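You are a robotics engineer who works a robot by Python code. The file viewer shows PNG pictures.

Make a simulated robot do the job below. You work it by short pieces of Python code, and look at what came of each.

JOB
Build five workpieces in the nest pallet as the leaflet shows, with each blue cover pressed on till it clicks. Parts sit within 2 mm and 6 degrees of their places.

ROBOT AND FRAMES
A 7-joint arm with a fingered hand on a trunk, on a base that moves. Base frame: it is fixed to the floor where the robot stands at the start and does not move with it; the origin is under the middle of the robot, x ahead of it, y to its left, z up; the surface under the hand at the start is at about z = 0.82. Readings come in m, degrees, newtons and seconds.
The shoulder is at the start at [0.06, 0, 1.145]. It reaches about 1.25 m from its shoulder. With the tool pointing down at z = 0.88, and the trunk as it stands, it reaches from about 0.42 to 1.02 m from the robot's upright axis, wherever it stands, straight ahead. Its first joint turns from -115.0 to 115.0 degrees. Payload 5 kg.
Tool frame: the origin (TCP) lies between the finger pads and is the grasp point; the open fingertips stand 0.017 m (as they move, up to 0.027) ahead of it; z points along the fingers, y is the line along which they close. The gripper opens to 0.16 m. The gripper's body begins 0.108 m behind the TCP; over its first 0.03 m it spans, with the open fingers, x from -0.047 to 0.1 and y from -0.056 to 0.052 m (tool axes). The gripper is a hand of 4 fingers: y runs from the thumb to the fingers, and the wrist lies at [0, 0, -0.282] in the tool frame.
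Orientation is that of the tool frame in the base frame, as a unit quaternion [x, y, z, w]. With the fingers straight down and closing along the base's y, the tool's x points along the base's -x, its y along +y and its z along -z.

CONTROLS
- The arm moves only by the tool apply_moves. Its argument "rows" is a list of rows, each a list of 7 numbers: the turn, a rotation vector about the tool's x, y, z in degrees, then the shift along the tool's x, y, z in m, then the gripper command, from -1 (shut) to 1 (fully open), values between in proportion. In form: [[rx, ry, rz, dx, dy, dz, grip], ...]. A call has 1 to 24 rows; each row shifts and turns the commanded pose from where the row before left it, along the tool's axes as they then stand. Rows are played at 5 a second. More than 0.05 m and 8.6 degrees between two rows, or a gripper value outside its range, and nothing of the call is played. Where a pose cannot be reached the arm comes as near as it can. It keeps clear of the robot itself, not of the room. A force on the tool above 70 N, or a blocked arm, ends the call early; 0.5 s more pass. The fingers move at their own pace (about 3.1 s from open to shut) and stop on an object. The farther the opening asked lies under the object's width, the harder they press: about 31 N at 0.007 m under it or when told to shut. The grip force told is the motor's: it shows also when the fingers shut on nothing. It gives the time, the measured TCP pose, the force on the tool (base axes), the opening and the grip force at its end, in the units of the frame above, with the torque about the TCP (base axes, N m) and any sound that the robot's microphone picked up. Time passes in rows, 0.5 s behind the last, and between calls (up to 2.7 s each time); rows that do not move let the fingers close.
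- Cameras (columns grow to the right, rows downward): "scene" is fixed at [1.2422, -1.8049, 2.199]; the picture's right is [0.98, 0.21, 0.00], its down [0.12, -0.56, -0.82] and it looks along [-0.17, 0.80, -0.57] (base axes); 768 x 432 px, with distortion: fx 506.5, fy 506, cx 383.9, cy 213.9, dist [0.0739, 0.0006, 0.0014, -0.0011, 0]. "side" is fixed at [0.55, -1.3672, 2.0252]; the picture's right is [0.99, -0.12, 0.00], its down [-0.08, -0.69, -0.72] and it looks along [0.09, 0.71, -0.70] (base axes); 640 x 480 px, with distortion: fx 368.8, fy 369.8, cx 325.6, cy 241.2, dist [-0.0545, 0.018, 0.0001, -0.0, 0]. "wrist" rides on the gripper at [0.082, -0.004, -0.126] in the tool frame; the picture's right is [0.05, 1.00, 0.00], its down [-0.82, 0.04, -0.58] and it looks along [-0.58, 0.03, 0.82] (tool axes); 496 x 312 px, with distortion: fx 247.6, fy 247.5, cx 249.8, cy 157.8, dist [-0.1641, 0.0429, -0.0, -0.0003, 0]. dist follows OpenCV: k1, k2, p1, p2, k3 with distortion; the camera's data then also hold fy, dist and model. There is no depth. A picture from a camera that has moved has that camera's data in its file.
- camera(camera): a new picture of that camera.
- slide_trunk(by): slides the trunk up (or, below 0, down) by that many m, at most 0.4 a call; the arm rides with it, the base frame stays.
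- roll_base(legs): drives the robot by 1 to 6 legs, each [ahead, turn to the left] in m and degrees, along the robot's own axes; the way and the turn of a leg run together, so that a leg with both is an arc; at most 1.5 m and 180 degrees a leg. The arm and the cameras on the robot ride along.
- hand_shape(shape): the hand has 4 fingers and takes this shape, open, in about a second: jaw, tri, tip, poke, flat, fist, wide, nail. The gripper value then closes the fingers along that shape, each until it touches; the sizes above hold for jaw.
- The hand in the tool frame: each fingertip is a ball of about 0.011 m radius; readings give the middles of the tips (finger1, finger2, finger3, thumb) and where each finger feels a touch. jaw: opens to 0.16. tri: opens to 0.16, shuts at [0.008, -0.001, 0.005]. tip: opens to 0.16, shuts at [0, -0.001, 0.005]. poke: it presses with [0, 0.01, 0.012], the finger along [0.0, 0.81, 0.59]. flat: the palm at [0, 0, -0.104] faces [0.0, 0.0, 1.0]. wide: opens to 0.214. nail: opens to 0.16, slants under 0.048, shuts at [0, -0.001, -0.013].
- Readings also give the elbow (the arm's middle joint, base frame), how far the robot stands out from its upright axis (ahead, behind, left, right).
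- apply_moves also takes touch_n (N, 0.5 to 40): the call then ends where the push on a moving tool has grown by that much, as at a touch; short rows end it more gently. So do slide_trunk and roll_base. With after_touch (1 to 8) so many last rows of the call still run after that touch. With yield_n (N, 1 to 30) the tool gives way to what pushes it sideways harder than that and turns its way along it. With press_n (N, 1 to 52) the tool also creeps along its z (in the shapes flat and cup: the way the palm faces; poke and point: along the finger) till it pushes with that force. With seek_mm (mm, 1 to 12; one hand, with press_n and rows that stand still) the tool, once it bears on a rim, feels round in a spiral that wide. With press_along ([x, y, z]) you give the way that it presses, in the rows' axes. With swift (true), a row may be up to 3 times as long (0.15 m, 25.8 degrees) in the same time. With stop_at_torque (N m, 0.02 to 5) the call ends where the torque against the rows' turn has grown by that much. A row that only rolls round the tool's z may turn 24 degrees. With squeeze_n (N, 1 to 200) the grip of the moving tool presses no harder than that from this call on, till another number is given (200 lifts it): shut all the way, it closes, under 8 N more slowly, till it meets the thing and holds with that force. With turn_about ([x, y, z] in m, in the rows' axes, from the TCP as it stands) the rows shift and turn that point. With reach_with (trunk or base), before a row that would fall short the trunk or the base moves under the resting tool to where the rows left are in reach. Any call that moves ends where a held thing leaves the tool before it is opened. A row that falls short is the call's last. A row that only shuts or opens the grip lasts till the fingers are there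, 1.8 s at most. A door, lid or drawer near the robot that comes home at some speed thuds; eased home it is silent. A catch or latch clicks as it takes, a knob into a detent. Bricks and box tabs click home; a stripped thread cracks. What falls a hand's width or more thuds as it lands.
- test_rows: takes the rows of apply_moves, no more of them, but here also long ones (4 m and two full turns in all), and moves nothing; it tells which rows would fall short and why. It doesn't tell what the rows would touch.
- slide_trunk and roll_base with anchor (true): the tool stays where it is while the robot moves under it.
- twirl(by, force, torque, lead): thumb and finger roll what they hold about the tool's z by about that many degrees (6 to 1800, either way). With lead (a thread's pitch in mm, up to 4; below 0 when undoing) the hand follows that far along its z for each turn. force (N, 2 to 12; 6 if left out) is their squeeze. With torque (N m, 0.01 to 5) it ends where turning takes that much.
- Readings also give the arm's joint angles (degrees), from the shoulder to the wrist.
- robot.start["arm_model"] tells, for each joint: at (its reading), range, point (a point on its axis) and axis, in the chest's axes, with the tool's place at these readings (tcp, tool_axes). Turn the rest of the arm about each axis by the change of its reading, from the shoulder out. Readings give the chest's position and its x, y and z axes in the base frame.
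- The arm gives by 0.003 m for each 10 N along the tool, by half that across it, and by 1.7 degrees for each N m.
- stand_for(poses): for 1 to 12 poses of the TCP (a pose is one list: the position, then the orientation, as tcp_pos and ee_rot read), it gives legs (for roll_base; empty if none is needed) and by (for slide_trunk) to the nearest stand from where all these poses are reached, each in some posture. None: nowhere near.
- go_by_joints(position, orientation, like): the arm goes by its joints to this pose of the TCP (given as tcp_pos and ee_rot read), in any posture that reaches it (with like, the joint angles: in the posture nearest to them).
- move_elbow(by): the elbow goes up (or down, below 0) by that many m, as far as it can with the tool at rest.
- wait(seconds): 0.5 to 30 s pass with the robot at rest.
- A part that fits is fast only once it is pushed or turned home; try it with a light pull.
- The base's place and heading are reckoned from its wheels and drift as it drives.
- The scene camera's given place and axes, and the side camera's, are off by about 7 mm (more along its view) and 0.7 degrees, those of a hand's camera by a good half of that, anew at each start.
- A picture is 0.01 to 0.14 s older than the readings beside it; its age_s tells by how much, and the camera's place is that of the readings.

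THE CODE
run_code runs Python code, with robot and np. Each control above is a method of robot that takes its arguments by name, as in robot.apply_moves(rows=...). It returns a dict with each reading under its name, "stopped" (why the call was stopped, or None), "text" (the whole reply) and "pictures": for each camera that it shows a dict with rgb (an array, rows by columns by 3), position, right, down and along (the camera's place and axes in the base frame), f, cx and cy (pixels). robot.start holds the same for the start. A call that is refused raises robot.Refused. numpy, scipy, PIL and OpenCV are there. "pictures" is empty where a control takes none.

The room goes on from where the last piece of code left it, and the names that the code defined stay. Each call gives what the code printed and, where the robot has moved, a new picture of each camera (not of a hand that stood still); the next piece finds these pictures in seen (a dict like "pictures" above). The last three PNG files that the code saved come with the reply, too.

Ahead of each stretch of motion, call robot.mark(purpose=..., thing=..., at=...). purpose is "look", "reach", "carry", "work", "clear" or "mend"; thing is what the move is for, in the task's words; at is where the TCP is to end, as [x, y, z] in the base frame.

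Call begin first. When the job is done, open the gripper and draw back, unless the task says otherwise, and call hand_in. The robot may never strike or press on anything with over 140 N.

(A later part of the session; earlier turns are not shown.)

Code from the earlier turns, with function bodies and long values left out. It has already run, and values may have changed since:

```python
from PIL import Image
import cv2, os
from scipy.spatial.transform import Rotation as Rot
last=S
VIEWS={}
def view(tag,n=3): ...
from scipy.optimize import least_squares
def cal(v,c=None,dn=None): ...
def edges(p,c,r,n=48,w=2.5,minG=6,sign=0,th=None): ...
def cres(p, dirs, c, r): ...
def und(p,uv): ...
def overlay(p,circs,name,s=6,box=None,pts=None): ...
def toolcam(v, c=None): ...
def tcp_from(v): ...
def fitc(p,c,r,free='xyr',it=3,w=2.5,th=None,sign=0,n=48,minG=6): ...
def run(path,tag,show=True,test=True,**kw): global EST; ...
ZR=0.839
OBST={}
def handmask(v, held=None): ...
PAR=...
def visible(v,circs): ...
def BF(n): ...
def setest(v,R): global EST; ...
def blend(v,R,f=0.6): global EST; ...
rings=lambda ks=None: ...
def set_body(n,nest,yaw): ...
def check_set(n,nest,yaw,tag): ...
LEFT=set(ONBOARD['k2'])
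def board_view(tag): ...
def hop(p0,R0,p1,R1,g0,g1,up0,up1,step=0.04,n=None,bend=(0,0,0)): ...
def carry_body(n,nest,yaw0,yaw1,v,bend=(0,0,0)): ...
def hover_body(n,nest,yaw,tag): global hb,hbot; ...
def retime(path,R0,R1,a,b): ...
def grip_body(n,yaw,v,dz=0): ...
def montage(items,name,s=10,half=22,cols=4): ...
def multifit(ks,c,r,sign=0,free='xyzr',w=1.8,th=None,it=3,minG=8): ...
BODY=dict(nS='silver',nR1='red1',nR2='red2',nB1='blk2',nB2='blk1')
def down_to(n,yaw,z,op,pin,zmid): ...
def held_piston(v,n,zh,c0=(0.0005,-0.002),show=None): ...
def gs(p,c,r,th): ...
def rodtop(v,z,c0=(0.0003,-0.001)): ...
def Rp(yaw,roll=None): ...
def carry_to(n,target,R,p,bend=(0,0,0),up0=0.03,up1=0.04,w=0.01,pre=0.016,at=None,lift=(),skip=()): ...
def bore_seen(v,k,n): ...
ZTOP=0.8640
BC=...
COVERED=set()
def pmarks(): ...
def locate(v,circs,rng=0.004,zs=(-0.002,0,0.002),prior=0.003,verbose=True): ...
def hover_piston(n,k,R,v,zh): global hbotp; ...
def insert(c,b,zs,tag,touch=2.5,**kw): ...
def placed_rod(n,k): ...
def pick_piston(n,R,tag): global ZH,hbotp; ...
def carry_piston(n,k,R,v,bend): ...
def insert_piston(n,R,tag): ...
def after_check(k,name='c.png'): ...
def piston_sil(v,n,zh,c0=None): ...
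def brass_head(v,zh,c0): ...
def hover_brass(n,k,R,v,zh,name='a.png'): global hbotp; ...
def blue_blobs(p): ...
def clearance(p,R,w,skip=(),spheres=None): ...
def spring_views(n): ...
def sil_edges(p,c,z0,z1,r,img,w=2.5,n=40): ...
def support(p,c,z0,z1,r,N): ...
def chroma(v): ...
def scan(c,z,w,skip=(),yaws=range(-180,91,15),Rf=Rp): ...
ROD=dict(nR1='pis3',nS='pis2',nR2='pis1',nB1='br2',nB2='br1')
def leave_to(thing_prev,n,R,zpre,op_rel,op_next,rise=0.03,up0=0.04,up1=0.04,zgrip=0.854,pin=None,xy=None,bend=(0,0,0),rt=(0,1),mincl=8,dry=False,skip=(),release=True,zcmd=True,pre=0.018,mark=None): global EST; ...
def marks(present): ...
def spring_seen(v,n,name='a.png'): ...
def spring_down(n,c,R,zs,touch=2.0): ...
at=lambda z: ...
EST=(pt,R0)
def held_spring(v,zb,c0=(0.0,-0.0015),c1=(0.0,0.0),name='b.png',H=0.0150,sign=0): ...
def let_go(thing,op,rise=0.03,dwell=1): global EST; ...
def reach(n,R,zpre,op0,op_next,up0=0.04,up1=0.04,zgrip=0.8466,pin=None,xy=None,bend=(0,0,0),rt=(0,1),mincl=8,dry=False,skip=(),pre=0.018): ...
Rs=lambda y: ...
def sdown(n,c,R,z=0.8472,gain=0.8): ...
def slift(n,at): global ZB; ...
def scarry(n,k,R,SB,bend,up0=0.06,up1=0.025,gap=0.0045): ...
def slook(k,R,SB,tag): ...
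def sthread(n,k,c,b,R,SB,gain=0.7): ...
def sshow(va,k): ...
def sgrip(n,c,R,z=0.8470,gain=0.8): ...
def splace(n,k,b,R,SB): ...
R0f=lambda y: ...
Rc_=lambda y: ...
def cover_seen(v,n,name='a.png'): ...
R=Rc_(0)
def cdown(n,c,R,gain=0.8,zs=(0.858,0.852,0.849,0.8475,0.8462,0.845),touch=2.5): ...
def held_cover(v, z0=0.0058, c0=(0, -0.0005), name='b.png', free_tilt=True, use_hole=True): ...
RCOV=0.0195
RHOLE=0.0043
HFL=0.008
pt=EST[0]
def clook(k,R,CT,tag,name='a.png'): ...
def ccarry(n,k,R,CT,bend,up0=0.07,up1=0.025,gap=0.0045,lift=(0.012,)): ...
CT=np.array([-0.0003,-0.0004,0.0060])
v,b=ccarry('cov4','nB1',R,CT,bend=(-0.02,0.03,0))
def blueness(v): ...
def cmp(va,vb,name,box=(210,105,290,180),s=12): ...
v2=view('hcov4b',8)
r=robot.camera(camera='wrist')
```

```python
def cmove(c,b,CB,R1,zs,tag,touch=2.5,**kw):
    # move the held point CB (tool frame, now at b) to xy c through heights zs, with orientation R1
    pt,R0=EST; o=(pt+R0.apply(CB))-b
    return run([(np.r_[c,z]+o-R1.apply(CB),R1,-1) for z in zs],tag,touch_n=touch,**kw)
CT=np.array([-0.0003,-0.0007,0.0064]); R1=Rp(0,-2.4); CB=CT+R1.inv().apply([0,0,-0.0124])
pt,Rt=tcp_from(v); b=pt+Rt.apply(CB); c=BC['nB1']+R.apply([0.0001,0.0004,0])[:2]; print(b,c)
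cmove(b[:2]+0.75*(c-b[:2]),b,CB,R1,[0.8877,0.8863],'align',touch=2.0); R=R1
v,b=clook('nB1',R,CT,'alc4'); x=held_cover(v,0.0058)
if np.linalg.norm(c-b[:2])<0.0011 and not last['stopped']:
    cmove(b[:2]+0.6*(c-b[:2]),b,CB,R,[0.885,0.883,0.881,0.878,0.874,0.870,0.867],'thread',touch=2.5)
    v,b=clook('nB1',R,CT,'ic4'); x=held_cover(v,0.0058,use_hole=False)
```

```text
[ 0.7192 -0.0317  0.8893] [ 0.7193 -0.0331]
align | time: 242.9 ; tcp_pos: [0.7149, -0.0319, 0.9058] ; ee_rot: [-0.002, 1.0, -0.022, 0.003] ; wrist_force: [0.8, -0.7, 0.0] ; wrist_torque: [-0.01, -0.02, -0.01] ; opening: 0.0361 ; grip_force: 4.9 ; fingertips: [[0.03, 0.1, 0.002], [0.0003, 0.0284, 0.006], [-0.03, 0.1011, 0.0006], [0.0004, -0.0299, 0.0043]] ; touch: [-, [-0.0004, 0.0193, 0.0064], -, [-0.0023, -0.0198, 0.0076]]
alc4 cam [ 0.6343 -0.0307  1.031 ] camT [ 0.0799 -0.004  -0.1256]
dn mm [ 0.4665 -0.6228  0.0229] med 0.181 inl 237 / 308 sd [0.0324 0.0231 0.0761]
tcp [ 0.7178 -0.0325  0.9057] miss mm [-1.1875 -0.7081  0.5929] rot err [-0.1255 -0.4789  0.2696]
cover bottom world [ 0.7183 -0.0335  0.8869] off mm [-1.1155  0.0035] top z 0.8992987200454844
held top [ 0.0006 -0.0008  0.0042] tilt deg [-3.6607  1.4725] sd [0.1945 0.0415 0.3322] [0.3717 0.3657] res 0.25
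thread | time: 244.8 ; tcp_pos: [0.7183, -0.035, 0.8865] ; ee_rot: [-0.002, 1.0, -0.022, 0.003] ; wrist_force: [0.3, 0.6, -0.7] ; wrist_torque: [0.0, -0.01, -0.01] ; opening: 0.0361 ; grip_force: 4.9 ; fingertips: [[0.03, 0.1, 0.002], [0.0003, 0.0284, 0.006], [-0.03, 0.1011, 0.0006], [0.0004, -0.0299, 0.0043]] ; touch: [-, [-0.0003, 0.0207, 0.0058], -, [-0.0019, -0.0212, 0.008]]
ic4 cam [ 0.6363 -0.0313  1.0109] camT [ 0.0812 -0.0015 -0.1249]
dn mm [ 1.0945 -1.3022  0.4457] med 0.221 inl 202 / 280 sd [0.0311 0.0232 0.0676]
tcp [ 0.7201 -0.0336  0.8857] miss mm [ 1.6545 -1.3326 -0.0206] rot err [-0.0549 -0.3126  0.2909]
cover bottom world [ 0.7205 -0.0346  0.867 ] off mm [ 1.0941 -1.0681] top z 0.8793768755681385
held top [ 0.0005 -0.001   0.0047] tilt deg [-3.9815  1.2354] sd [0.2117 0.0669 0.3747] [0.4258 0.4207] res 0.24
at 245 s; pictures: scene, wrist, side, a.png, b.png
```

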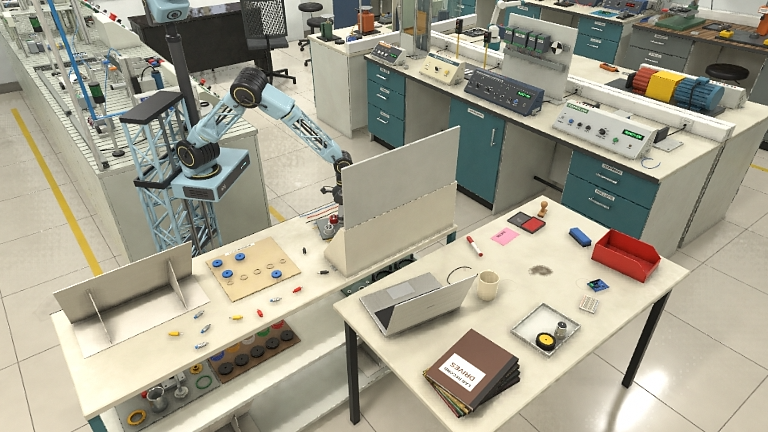

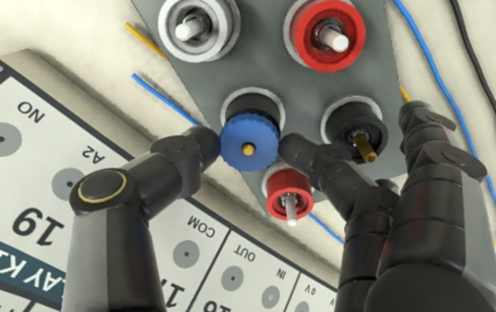

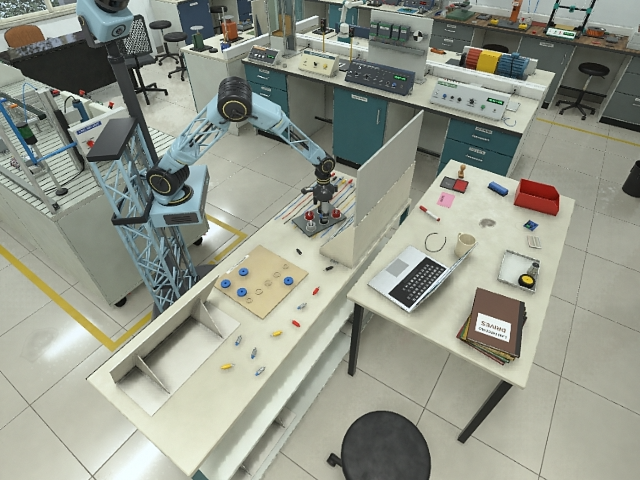

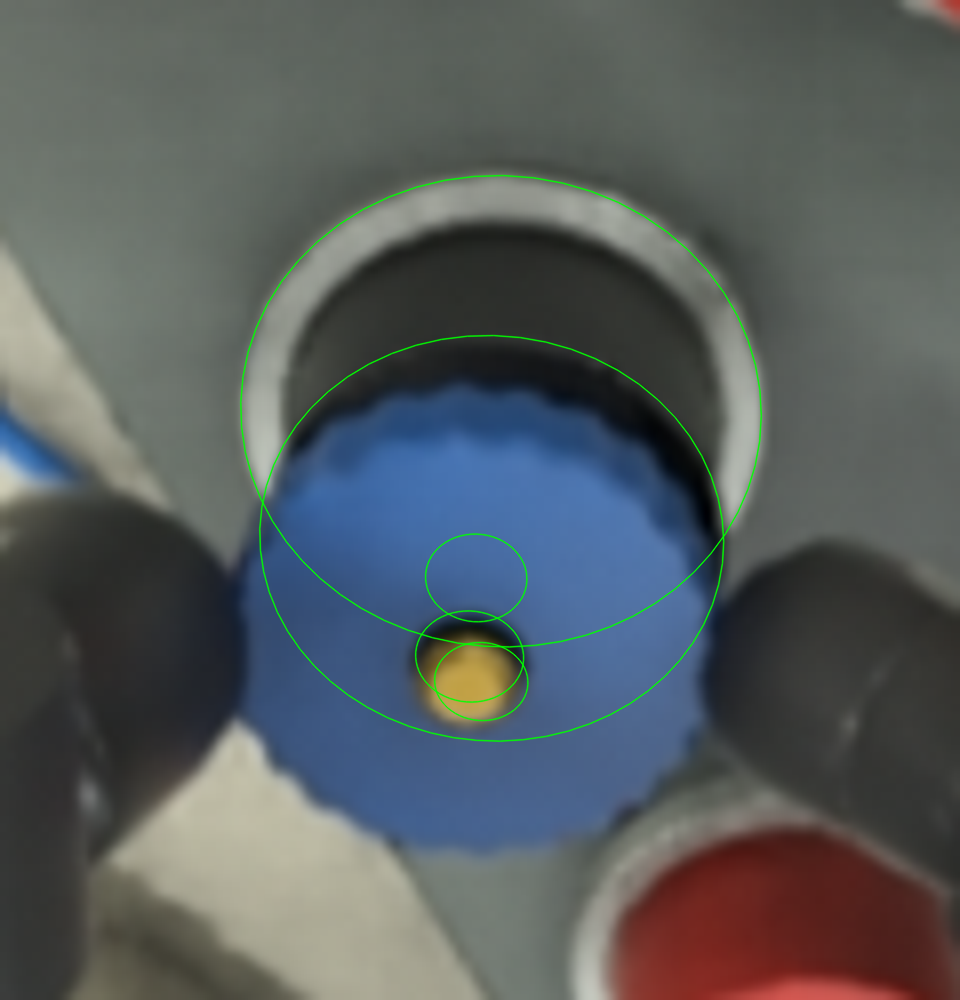

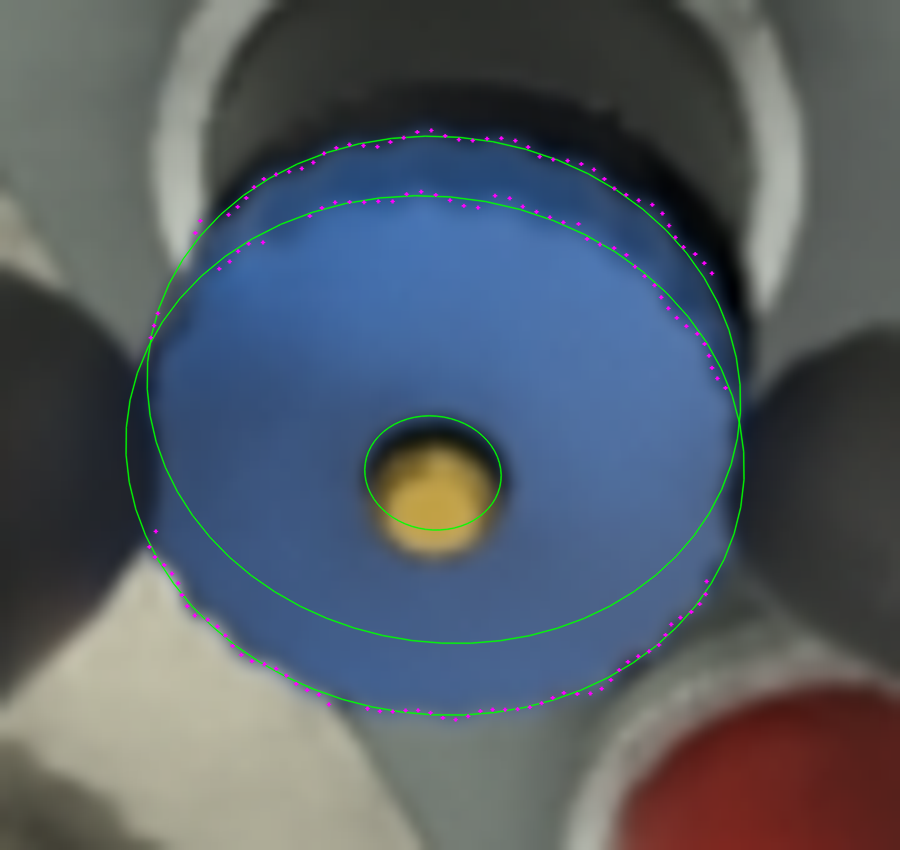

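```python
c=BC['nB1']
cmove(b[:2]+0.5*(c-b[:2]),b,CB,R,[0.8655,0.864,0.8625,0.861,0.8595,0.858],'set',touch=3.0)
v,b=clook('nB1',R,CT,'sc4'); x=held_cover(v,0.0058,use_hole=False)
```

```text
set | time: 246.7 ; tcp_pos: [0.7169, -0.0333, 0.8783] ; ee_rot: [-0.001, 1.0, -0.02, 0.004] ; wrist_force: [-0.4, 0.8, 0.6] ; wrist_torque: [0.02, 0.01, 0.0] ; opening: 0.0359 ; grip_force: 5.0 ; fingertips: [[0.03, 0.1, 0.002], [0.0003, 0.0284, 0.006], [-0.03, 0.1011, 0.0006], [-0.0002, -0.0296, 0.0041]] ; touch: [-, [0.0001, 0.0202, 0.0064], -, [-0.0016, -0.0189, 0.0082]] ; heard: snap ; stopped in row 6: the force on the tool changed by as much as was asked; the commanded pose now lies on the row's line, as far along as the tool got
sc4 cam [ 0.6356 -0.0304  1.004 ] camT [ 0.0803 -0.002  -0.1264]
dn mm [ 0.4657 -1.492   0.0799] med 0.193 inl 197 / 260 sd [0.0326 0.0229 0.0688]
tcp [ 0.7188 -0.0328  0.8785] miss mm None rot err [-0.0118 -0.3518  0.2611]
cover bottom world [ 0.7193 -0.0338  0.8598] off mm [-0.1371 -0.2918] top z 0.8721663523133519
held top [-0.0002 -0.0006  0.0059] tilt deg [-3.5117  0.1568] sd [0.2158 0.0667 0.3795] [0.4315 0.421 ] res 0.26
at 247 s; pictures: scene, wrist, side, a.png, b.png
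```

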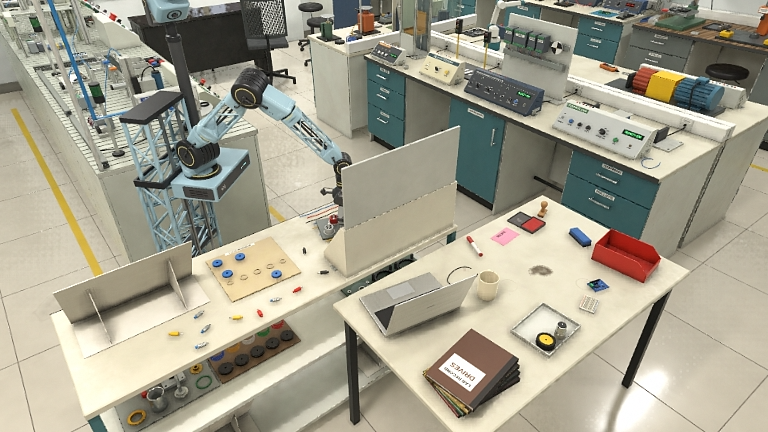

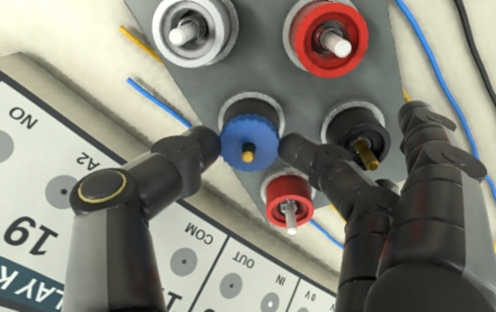

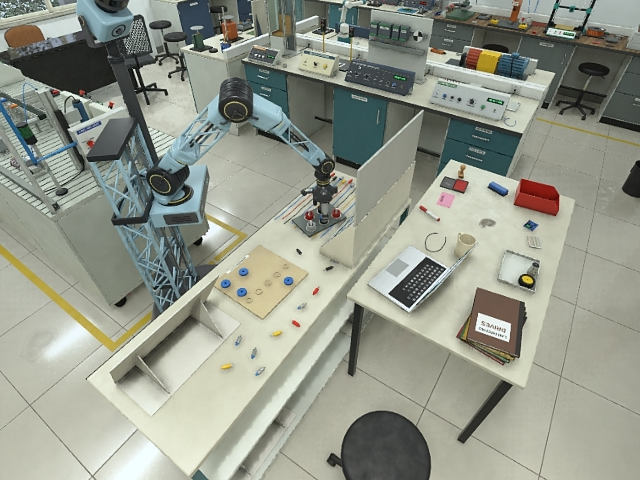

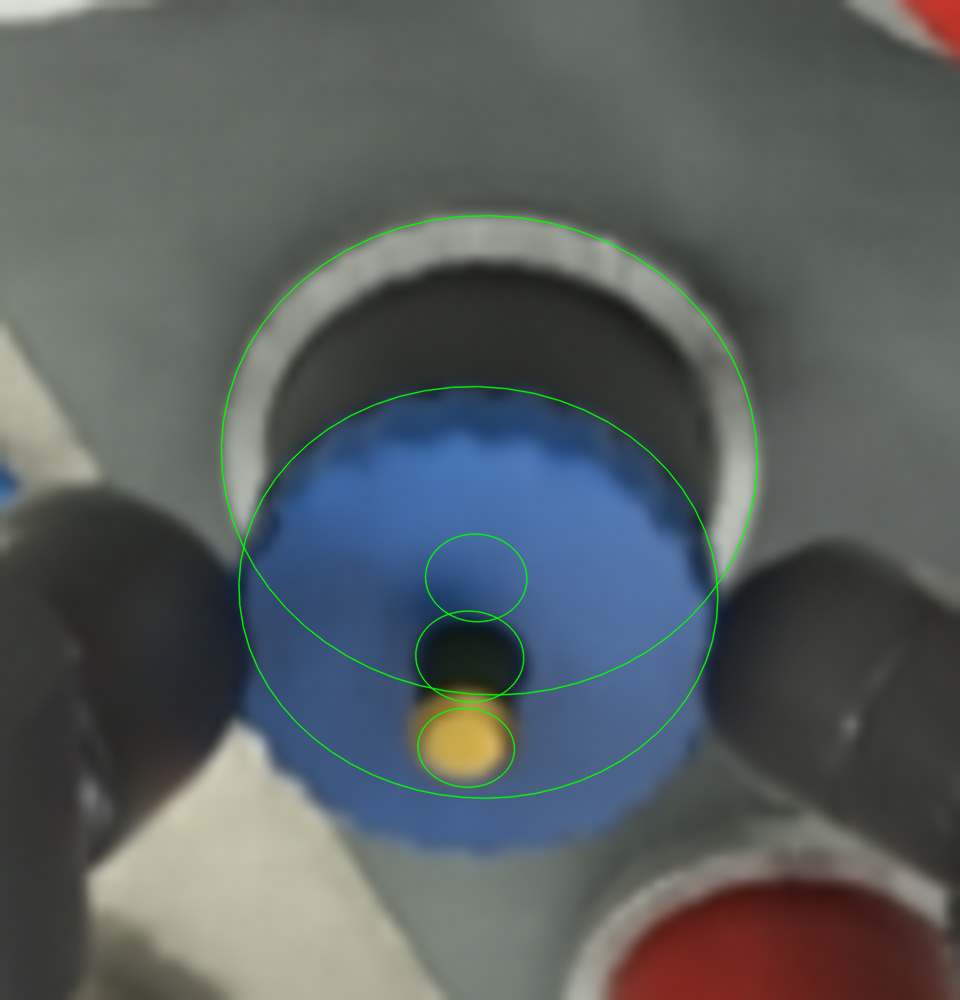

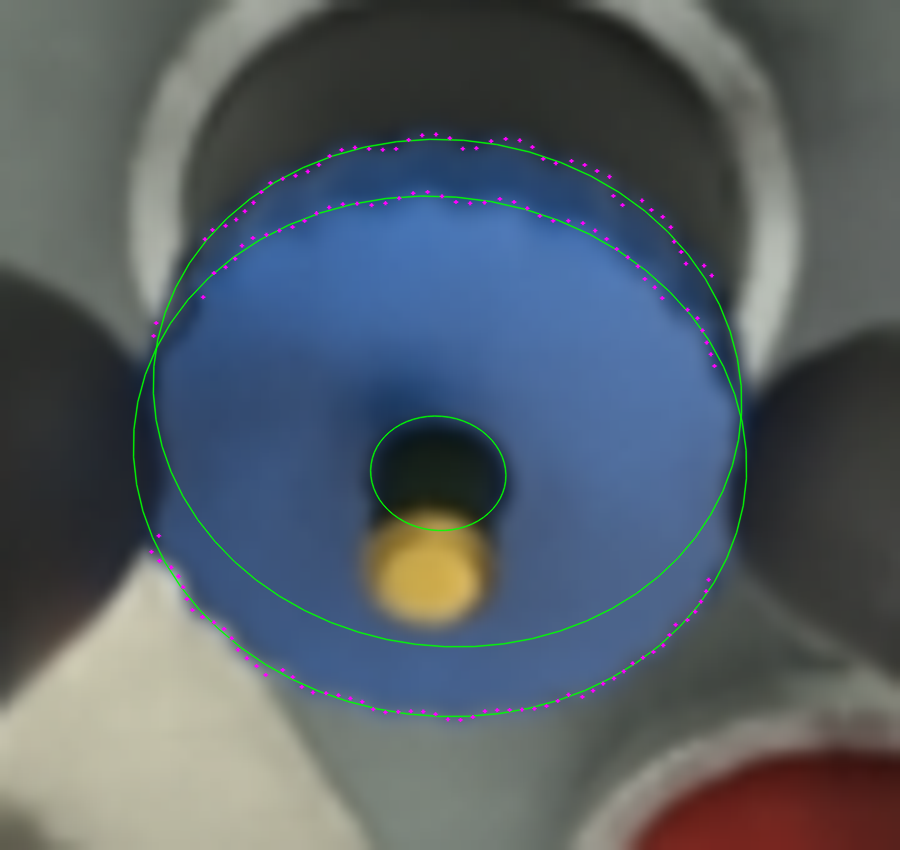

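```python
def rod_px(v,box=(236,150,262,175)):
    a=v['rgbf'][box[1]:box[3],box[0]:box[2]]; w=np.clip(a[...,0]-0.62*a[...,2]-25,0,None)**2
    Y,X=np.mgrid[box[1]:box[3],box[0]:box[2]]; return np.array([(w*X).sum(),(w*Y).sum()])/w.sum()
v0=v; pt=EST[0].copy()
robot.mark(purpose='work',thing='blue cover',at=list(map(float,pt)))
r=run([(pt+[0,0,0.0011],R,-1)]*3,'light pull',touch_n=2.5)
v,b=clook('nB1',R,CT,'pullc4'); print('rod px',rod_px(v0),rod_px(v),'lift mm',(EST[0][2]-pt[2])*1e3)
Image.fromarray(np.hstack([np.array(Image.fromarray(q['rgb']).crop((210,85,290,180)).resize((480,570),Image.BICUBIC)) for q in (v0,v)])).save('b.png')
```

```text
light pull | time: 247.5 ; tcp_pos: [0.7171, -0.033, 0.8791] ; ee_rot: [-0.002, 1.0, -0.022, 0.004] ; wrist_force: [0.4, -0.7, -1.1] ; mean force: [-0.13, 0.16, -0.26] ; wrist_torque: [-0.03, -0.01, 0.01] ; opening: 0.0359 ; grip_force: 5.1 ; fingertips: [[0.03, 0.1, 0.002], [0.0, 0.0282, 0.0062], [-0.03, 0.1011, 0.0006], [-0.0002, -0.0296, 0.0041]] ; touch: [-, [0.0002, 0.0204, 0.0058], -, [-0.0012, -0.0208, 0.0092]]
pullc4 cam [ 0.6357 -0.0304  1.0047] camT [ 0.0804 -0.0026 -0.1262]
dn mm [ 0.2951 -1.3836  0.8629] med 0.221 inl 194 / 262 sd [0.0344 0.0257 0.0742]
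tcp [ 0.7188 -0.033   0.88  ] miss mm [-0.0346 -0.1573  0.4091] rot err [-0.15   -0.3677  0.2873]
cover bottom world [ 0.7192 -0.034   0.8613] off mm [-0.166  -0.4942] top z 0.8736779353407366
rod px [247.5375 156.8614] [246.1746 156.3663] lift mm 1.509069144782882
at 248 s; pictures: scene, wrist, side, a.png, b.png
```

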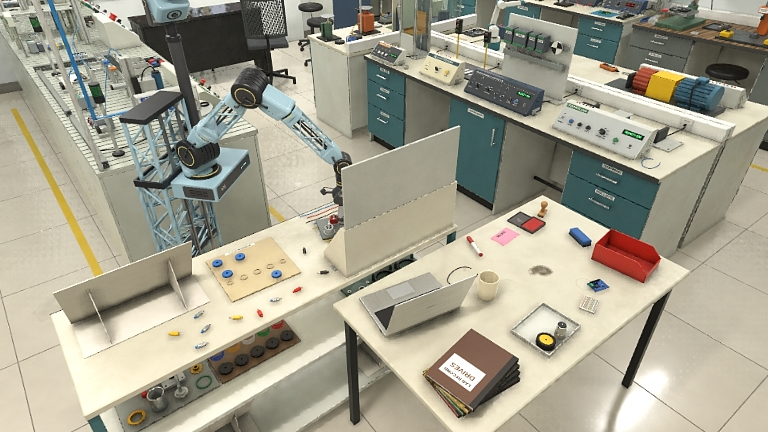

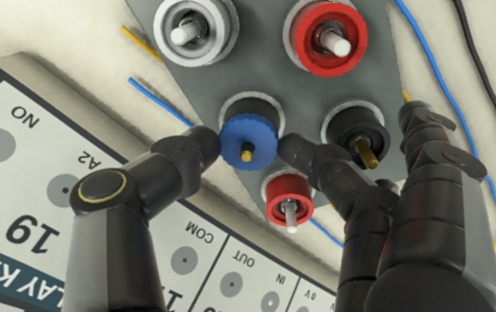

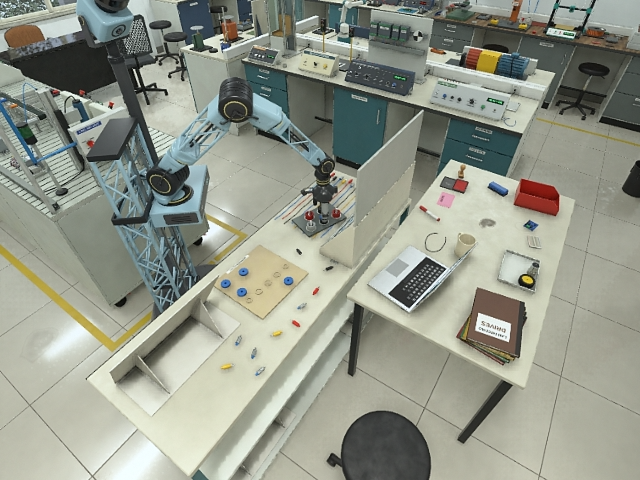

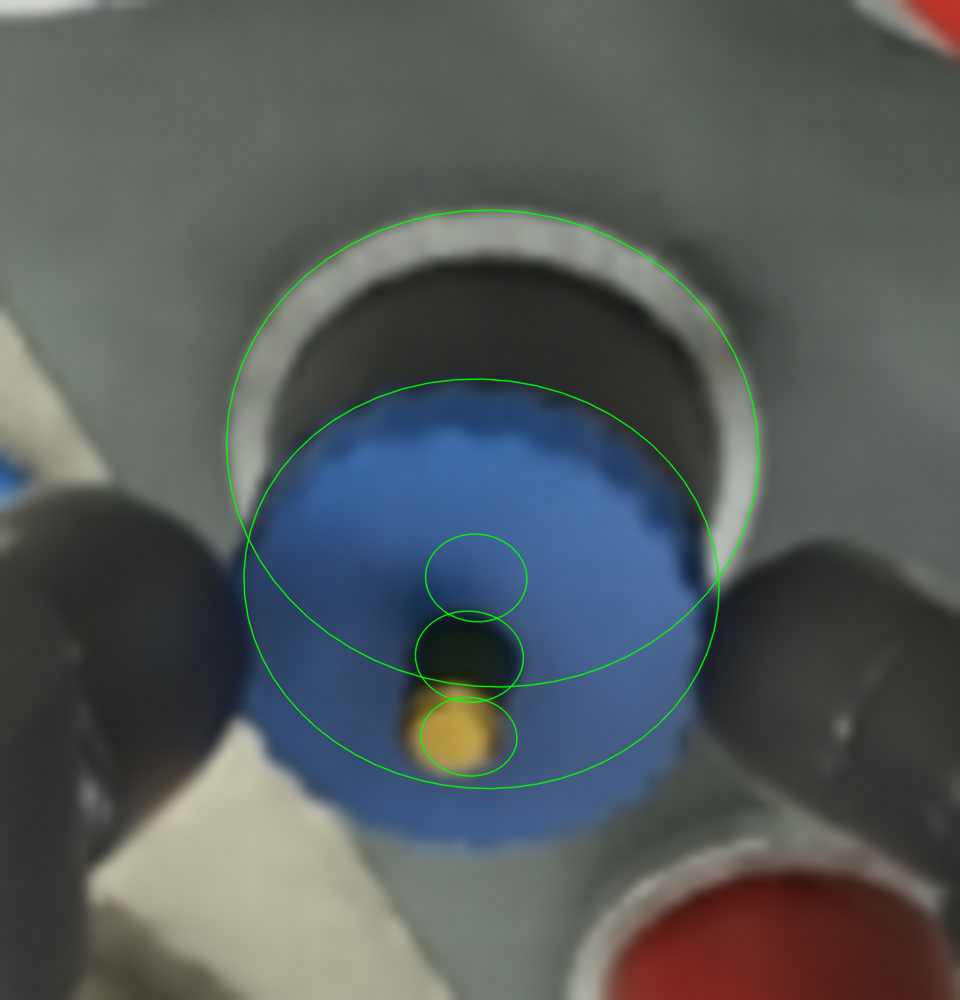

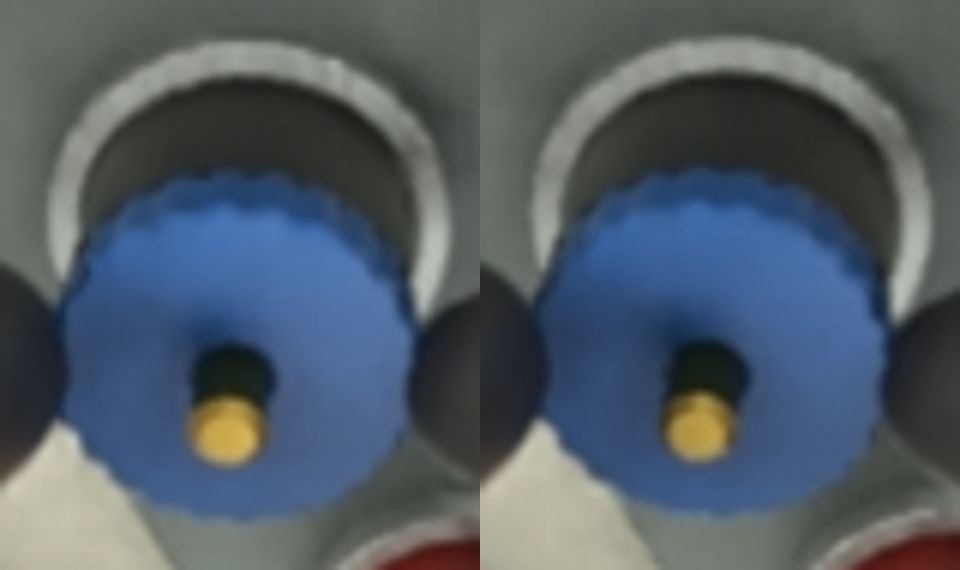

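```python
pt=EST[0].copy()
r=run([(pt+[0,0,-d],R,-1) for d in (0.001,0.002,0.003,0.004,0.005)],'press',touch_n=5)
v,b=clook('nB1',R,CT,'prc4'); print(rod_px(v))
COVERED.add('nB1')
va=let_go('blue cover',0.052,rise=0.032)
OBST.pop('cov4'); OBST[BODY['nB1']]=[(BC['nB1'],0.02,0.8725)]
def cshow(va,k,name='b.png'):
    p=cal(va); t=fitc(p,[*BC[k],0.8722],RCOV,free='xyz',w=2,n=90,minG=5); print('cover top',t[:4],'off mm',(t[0][:2]-BC[k])*1e3)
    t=fitc(p,[*BC[k],0.8722],RCOV,free='xy',w=2,n=90,minG=5); print('cover top (z fixed)',t[:4],'off mm',(t[0][:2]-BC[k])*1e3)
    print('rod',fitc(p,[*BC[k],0.8840],0.0036,free='xy',w=2,n=24,minG=4)[:4])
    overlay(p,[([*BC[k],0.8722],RCOV),([*BC[k],0.8642],RCOV),([*BC[k],0.884],0.0036)],name,10,(205,70,300,165))
cshow(va,'nB1')
```

```text
press | time: 249.1 ; tcp_pos: [0.7171, -0.0345, 0.8802] ; ee_rot: [-0.002, 1.0, -0.022, 0.004] ; wrist_force: [-0.7, -0.7, 1.1] ; wrist_torque: [-0.05, 0.01, 0.0] ; opening: 0.0362 ; grip_force: 5.3 ; fingertips: [[0.03, 0.1, 0.002], [0.0006, 0.0289, 0.006], [-0.03, 0.1011, 0.0006], [-0.0002, -0.0296, 0.0041]] ; touch: [-, [-0.0003, 0.0199, 0.0066], -, [-0.0008, -0.0188, 0.0077]] ; stopped in row 5: the force on the tool changed by as much as was asked; the commanded pose now lies on the row's line, as far along as the tool got
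prc4 cam [ 0.6362 -0.031   1.0057] camT [ 0.0799 -0.0017 -0.1262]
dn mm [-0.1068 -0.4092 -0.9671] med 0.218 inl 197 / 261 sd [0.0327 0.022  0.0697]
tcp [ 0.7188 -0.0329  0.8791] miss mm None rot err [-0.2436 -0.3156  0.2315]
cover bottom world [ 0.7192 -0.0339  0.8604] off mm [-0.2008 -0.437 ] top z 0.8727764730022342
[247.1797 156.6161]
release | time: 251.0 ; tcp_pos: [0.715, -0.0325, 0.9094] ; ee_rot: [-0.002, 1.0, -0.022, 0.004] ; wrist_force: [-0.1, -1.2, -0.2] ; wrist_torque: [-0.01, 0.0, -0.02] ; opening: 0.0526 ; grip_force: 0.1 ; fingertips: [[0.0309, 0.1237, -0.0138], [-0.0007, 0.036, 0.0064], [-0.0308, 0.1241, -0.0147], [0.0002, -0.0382, 0.004]]
after112 cam [ 0.6334 -0.0317  1.0341] camT [ 0.0806 -0.0044 -0.1253]
dn mm [0.4807 0.2132 1.2178] med 0.191 inl 252 / 327 sd [0.0328 0.0229 0.0808]
cover top (array([ 0.7195, -0.0336,  0.8723]), 0.0195, 0.2799334532477171, 83) off mm [ 0.0542 -0.122 ]
cover top (z fixed) (array([ 0.7195, -0.0336,  0.8722]), 0.0195, 0.26529211641507416, 83) off mm [ 0.0871 -0.119 ]
rod (array([ 0.7184, -0.0337,  0.884 ]), 0.0036, 0.37483986637744326, 23)
at 251 s; pictures: scene, wrist, side, a.png, b.png
```

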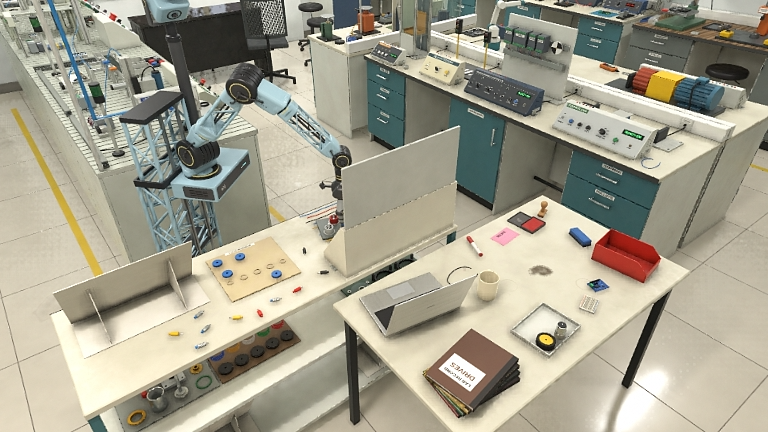

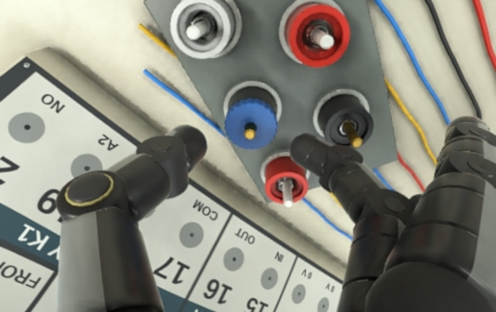

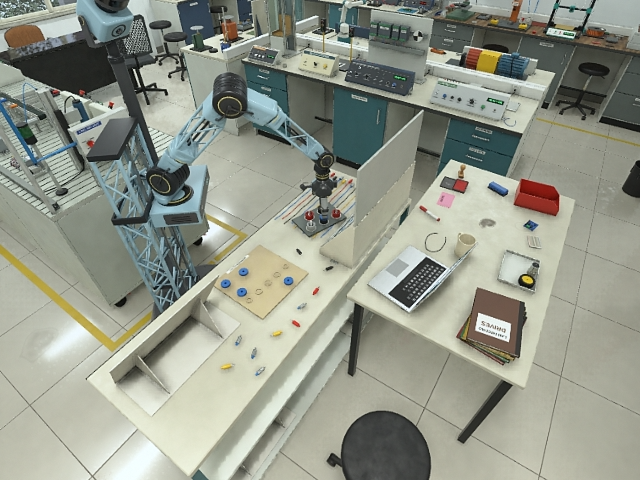

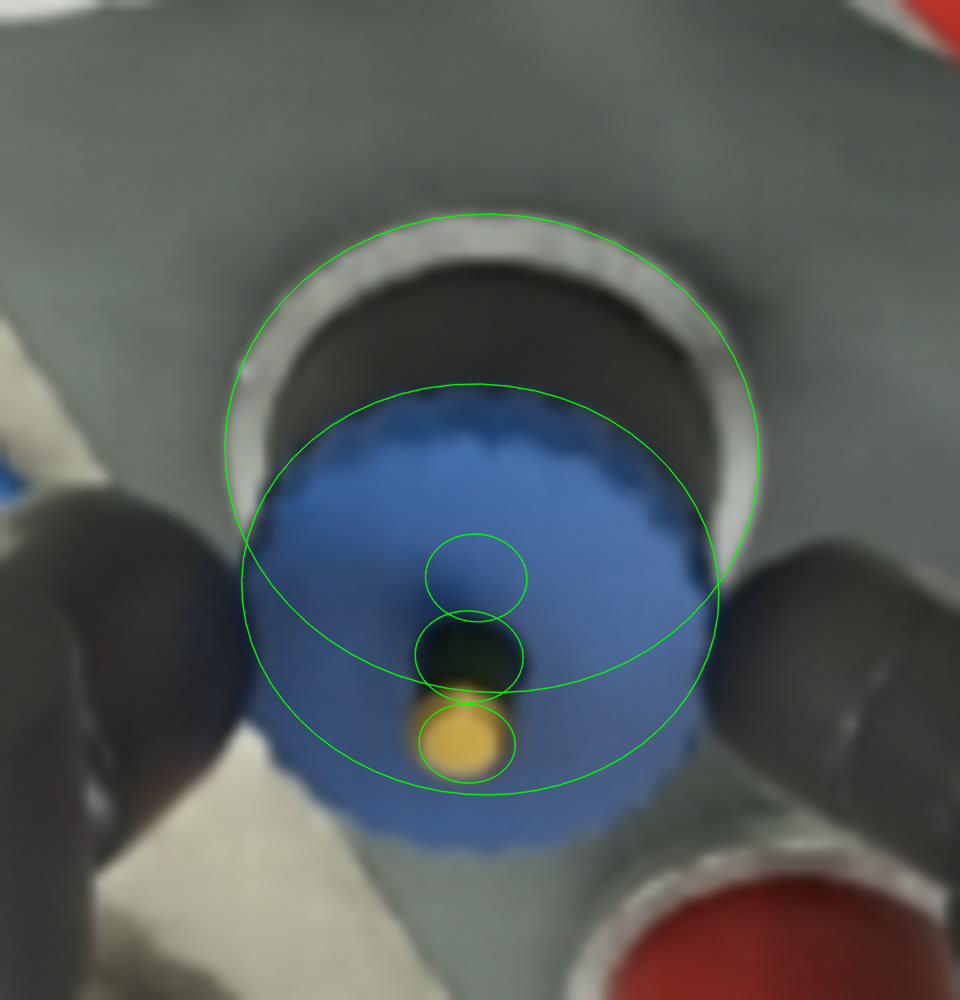

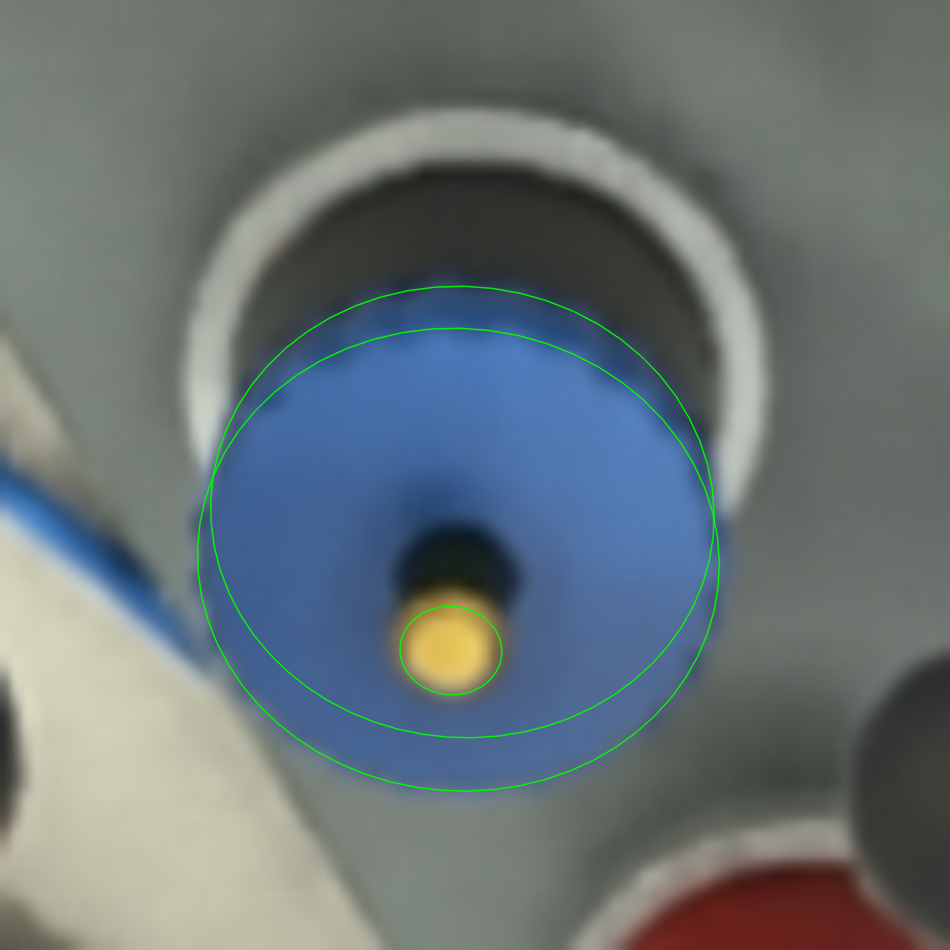

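```python
def pmarks():
    return rings()+[([*BC[k],ZTOP],PAR['r_body'],0) if k not in COVERED else ([*BC[k],0.8722],0.0196,0) for k in BC]
Rc_=lambda y:Rp(y,0.6)
blend(va,R); R=Rc_(0)
r=reach('cov3',R,0.862,0.052,0.052,up0=0.03,up1=0.05,bend=(-0.02,0.02,0),zgrip=0.846)
v=board_view('pc3'); pt,Rt=setest(v,R); c=cover_seen(v,'cov3'); print('in tool',Rt.inv().apply(np.r_[c,0.8406]-pt))
```

```text
15 ['20', '33', '28', '41', '64', '83', '95', '97', '99', '96', '95', '80', '49', '42', '40']
above cov3 | time: 254.3 ; tcp_pos: [0.3396, -0.3084, 0.8663] ; ee_rot: [0.0, 1.0, 0.007, 0.0] ; wrist_force: [0.1, 0.2, -0.1] ; wrist_torque: [-0.01, 0.0, 0.01] ; opening: 0.0527 ; grip_force: 0.0 ; fingertips: [[0.0309, 0.1237, -0.0138], [-0.0007, 0.036, 0.0064], [-0.0296, 0.125, -0.0148], [0.0002, -0.0382, 0.004]]
pc3 cam [ 0.2596 -0.3122  0.9934] camT [ 0.08   -0.002  -0.1271]
dn mm [-0.1014 -0.2243 -1.063 ] med 0.268 inl 521 / 775 sd [0.0349 0.0297 0.0425]
tcp [ 0.3414 -0.3064  0.8663] miss mm [ 1.642   0.7073 -0.663 ] rot err [0.2483 0.0428 0.1457]
cover [ 0.3391 -0.308   0.8406] map [ 0.3394 -0.3082] res 0.35 94
in tool [ 0.0023 -0.0021  0.0257]
at 254 s; pictures: scene, wrist, side, a.png
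```

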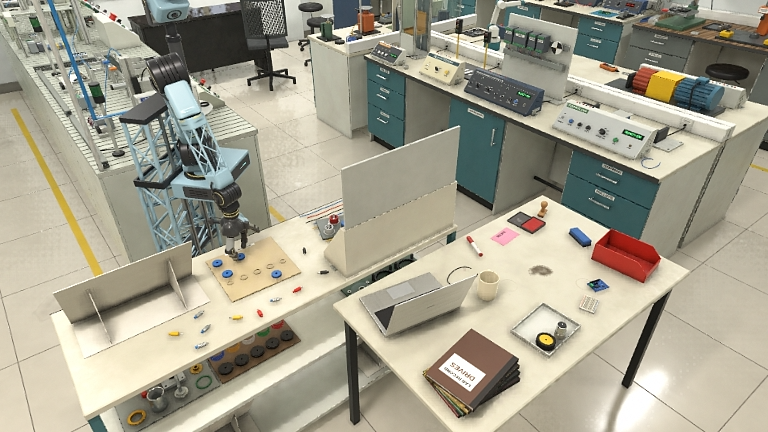

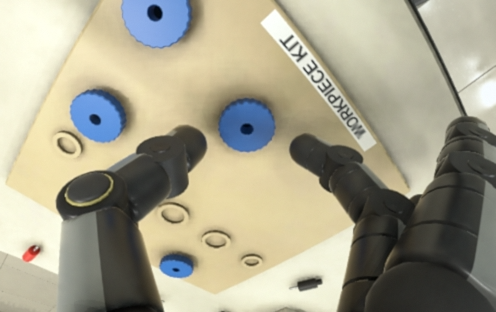

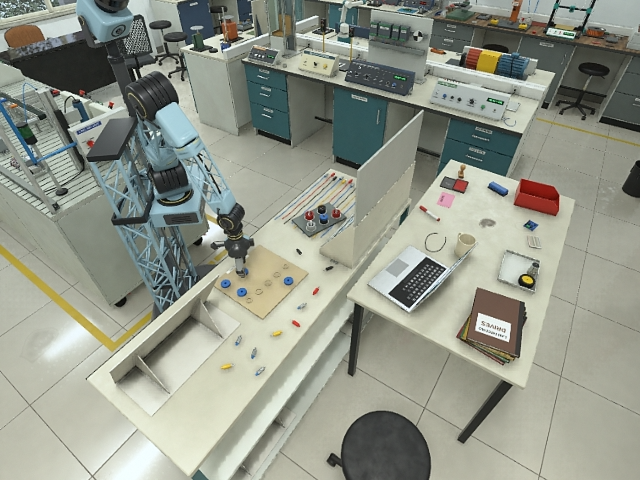

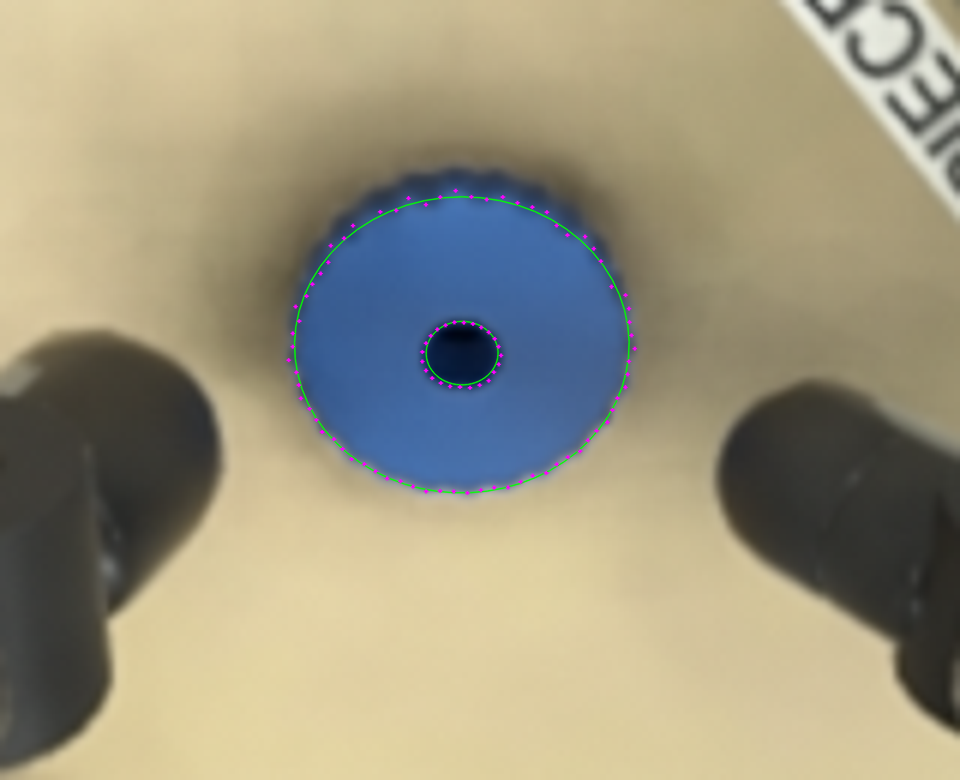

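```python
def cgrip(n,c,R):
    v,q=cdown(n,c,R)
    if abs(q[0])>0.0016 or abs(q[1]+0.001)>0.002 or q[2]>0.008: print('not centred'); return None
    run([(EST[0],R,-1)]*2,'close',squeeze_n=5,press_n=3)
    v=board_view('c'+n); pt,Rt=setest(v,R); c2=cover_seen(v,n); q=Rt.inv().apply(np.r_[c2,0.8406]-pt); print('in tool',q)
    held_cover(v,q[2],name=None); return q
q=cgrip('cov3',c,R)
```

```text
down cov3 | time: 256.5 ; tcp_pos: [0.3388, -0.307, 0.8459] ; ee_rot: [0.0, 1.0, 0.006, -0.002] ; wrist_force: [1.4, 0.3, 0.9] ; wrist_torque: [-0.05, -0.03, 0.04] ; opening: 0.0529 ; grip_force: 0.0 ; fingertips: [[0.0309, 0.1237, -0.0138], [-0.0007, 0.036, 0.0064], [-0.0296, 0.125, -0.0148], [0.0002, -0.0382, 0.004]] ; touch: [-, -, -, [-0.0013, -0.0431, 0.0179]] ; stopped in row 6: the force on the tool changed by as much as was asked; the commanded pose now lies on the row's line, as far along as the tool got
gcov3 cam [ 0.2585 -0.3127  0.9726] camT [ 0.0808 -0.0042 -0.1264]
dn mm [-0.2096  0.6068 -0.0149] med 0.272 inl 519 / 748 sd [0.0432 0.0299 0.0434]
tcp [ 0.34   -0.3066  0.8465] miss mm None rot err [0.0441 0.1098 0.0588]
cover [ 0.3394 -0.308   0.8406] map [ 0.3394 -0.3082] res 0.36 93
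in tool [ 0.0007 -0.0015  0.0059]
close | time: 258.6 ; tcp_pos: [0.3387, -0.3074, 0.846] ; ee_rot: [0.0, 1.0, 0.005, -0.002] ; wrist_force: [0.3, -0.3, 2.5] ; mean force: [0.16, -0.6, 2.81] ; wrist_torque: [-0.13, 0.03, -0.02] ; opening: 0.037 ; grip_force: 5.4 ; fingertips: [[0.0305, 0.1047, 0.0002], [0.0002, 0.0281, 0.0055], [-0.0296, 0.1023, 0.0009], [0.0008, -0.0317, 0.0043]] ; touch: [-, [0.002, 0.0194, 0.007], -, [-0.0008, -0.0275, 0.0121]]
ccov3 cam [ 0.2586 -0.3125  0.974 ] camT [ 0.0806 -0.0038 -0.1277]
dn mm [-0.8561  0.0616 -0.8755] med 0.244 inl 490 / 682 sd [0.0385 0.0275 0.0403]
tcp [ 0.3395 -0.3069  0.847 ] miss mm None rot err [0.0316 0.0895 0.07  ]
cover [ 0.3391 -0.3086  0.8406] map [ 0.3394 -0.3082] res 0.34 75
in tool [ 0.0004 -0.0017  0.0064]
held top [ 0.0015 -0.0017  0.0045] tilt deg [0.3996 2.4398] sd [0.2014 0.0443 0.3494] [0.3744 0.3851] res 0.26
at 259 s; pictures: scene, wrist, side, a.png
```

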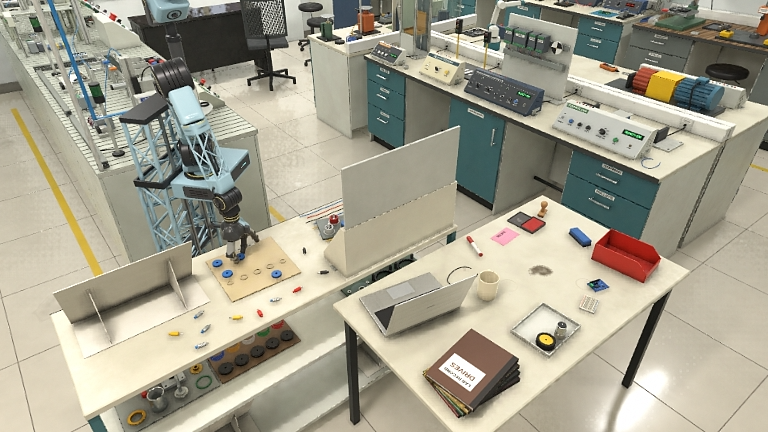

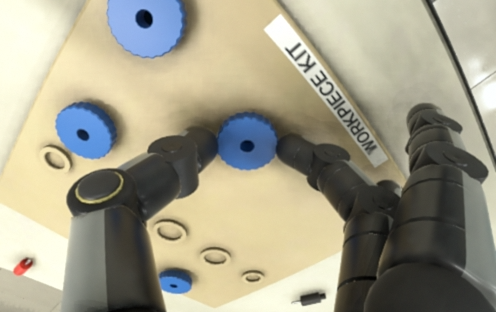

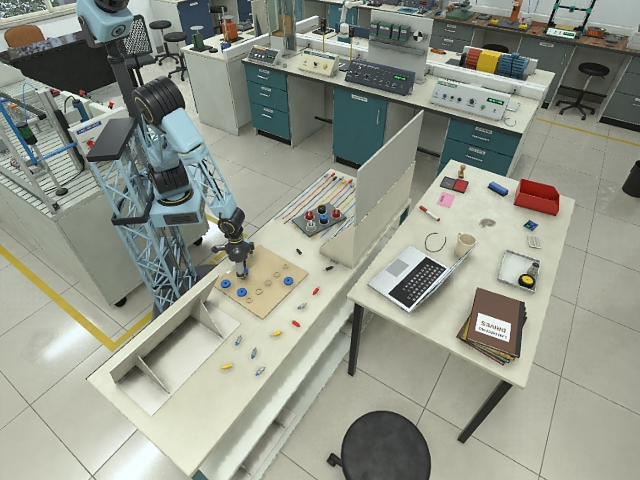

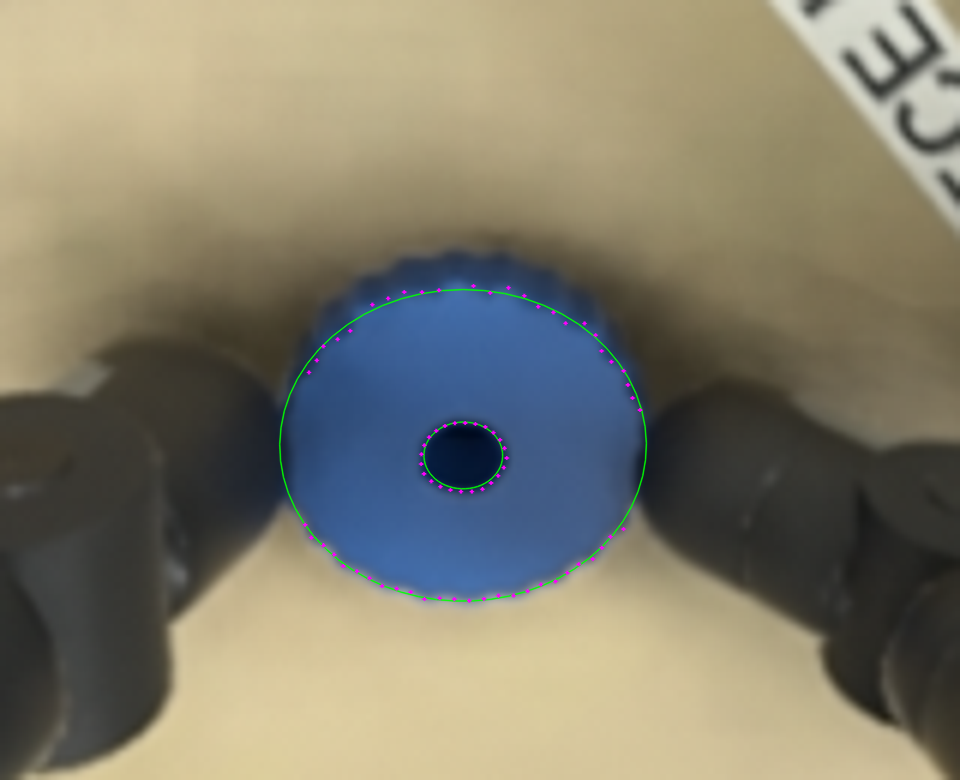

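```python
def clift(n,k,R):
    robot.mark(purpose='carry',thing='blue cover',at=[*map(float,BC[k]),0.878])
    pt=EST[0]
    r=run([(pt+[0,0,d],R,-1) for d in (0.003,0.007,0.014)],'lift')
    LEFT.discard(n)
    v=view('t'+n); x=held_cover(v,0.0058)
    v['held']=[(np.array([0,0,0.006]),0.0202),(np.array([0,0,0.014]),0.0202)]; locate(v,visible(v,marks(LEFT))); blend(v,R); return x
x=clift('cov3','nS',R)
```

```text
lift | time: 259.8 ; tcp_pos: [0.338, -0.3076, 0.8609] ; ee_rot: [0.0, 1.0, 0.007, -0.001] ; wrist_force: [-0.4, 0.7, 0.6] ; wrist_torque: [0.02, 0.04, 0.0] ; opening: 0.0366 ; grip_force: 5.1 ; fingertips: [[0.0301, 0.0999, 0.0016], [0.0002, 0.0281, 0.0055], [-0.0296, 0.0995, 0.0028], [0.0008, -0.0317, 0.0043]] ; touch: [-, [0.0009, 0.0189, 0.0072], -, [0.0001, -0.021, 0.007]]
tcov3 cam [ 0.2571 -0.3116  0.9856] camT [ 0.0811 -0.0023 -0.1246]
held top [ 0.0017 -0.0017  0.0044] tilt deg [-0.2615  2.748 ] sd [0.191  0.0416 0.3382] [0.3549 0.3782] res 0.24
dn mm [ 0.3243 -0.5708 -0.0575] med 0.247 inl 465 / 638 sd [0.0436 0.028  0.0449]
at 260 s; pictures: scene, wrist, side, b.png
```

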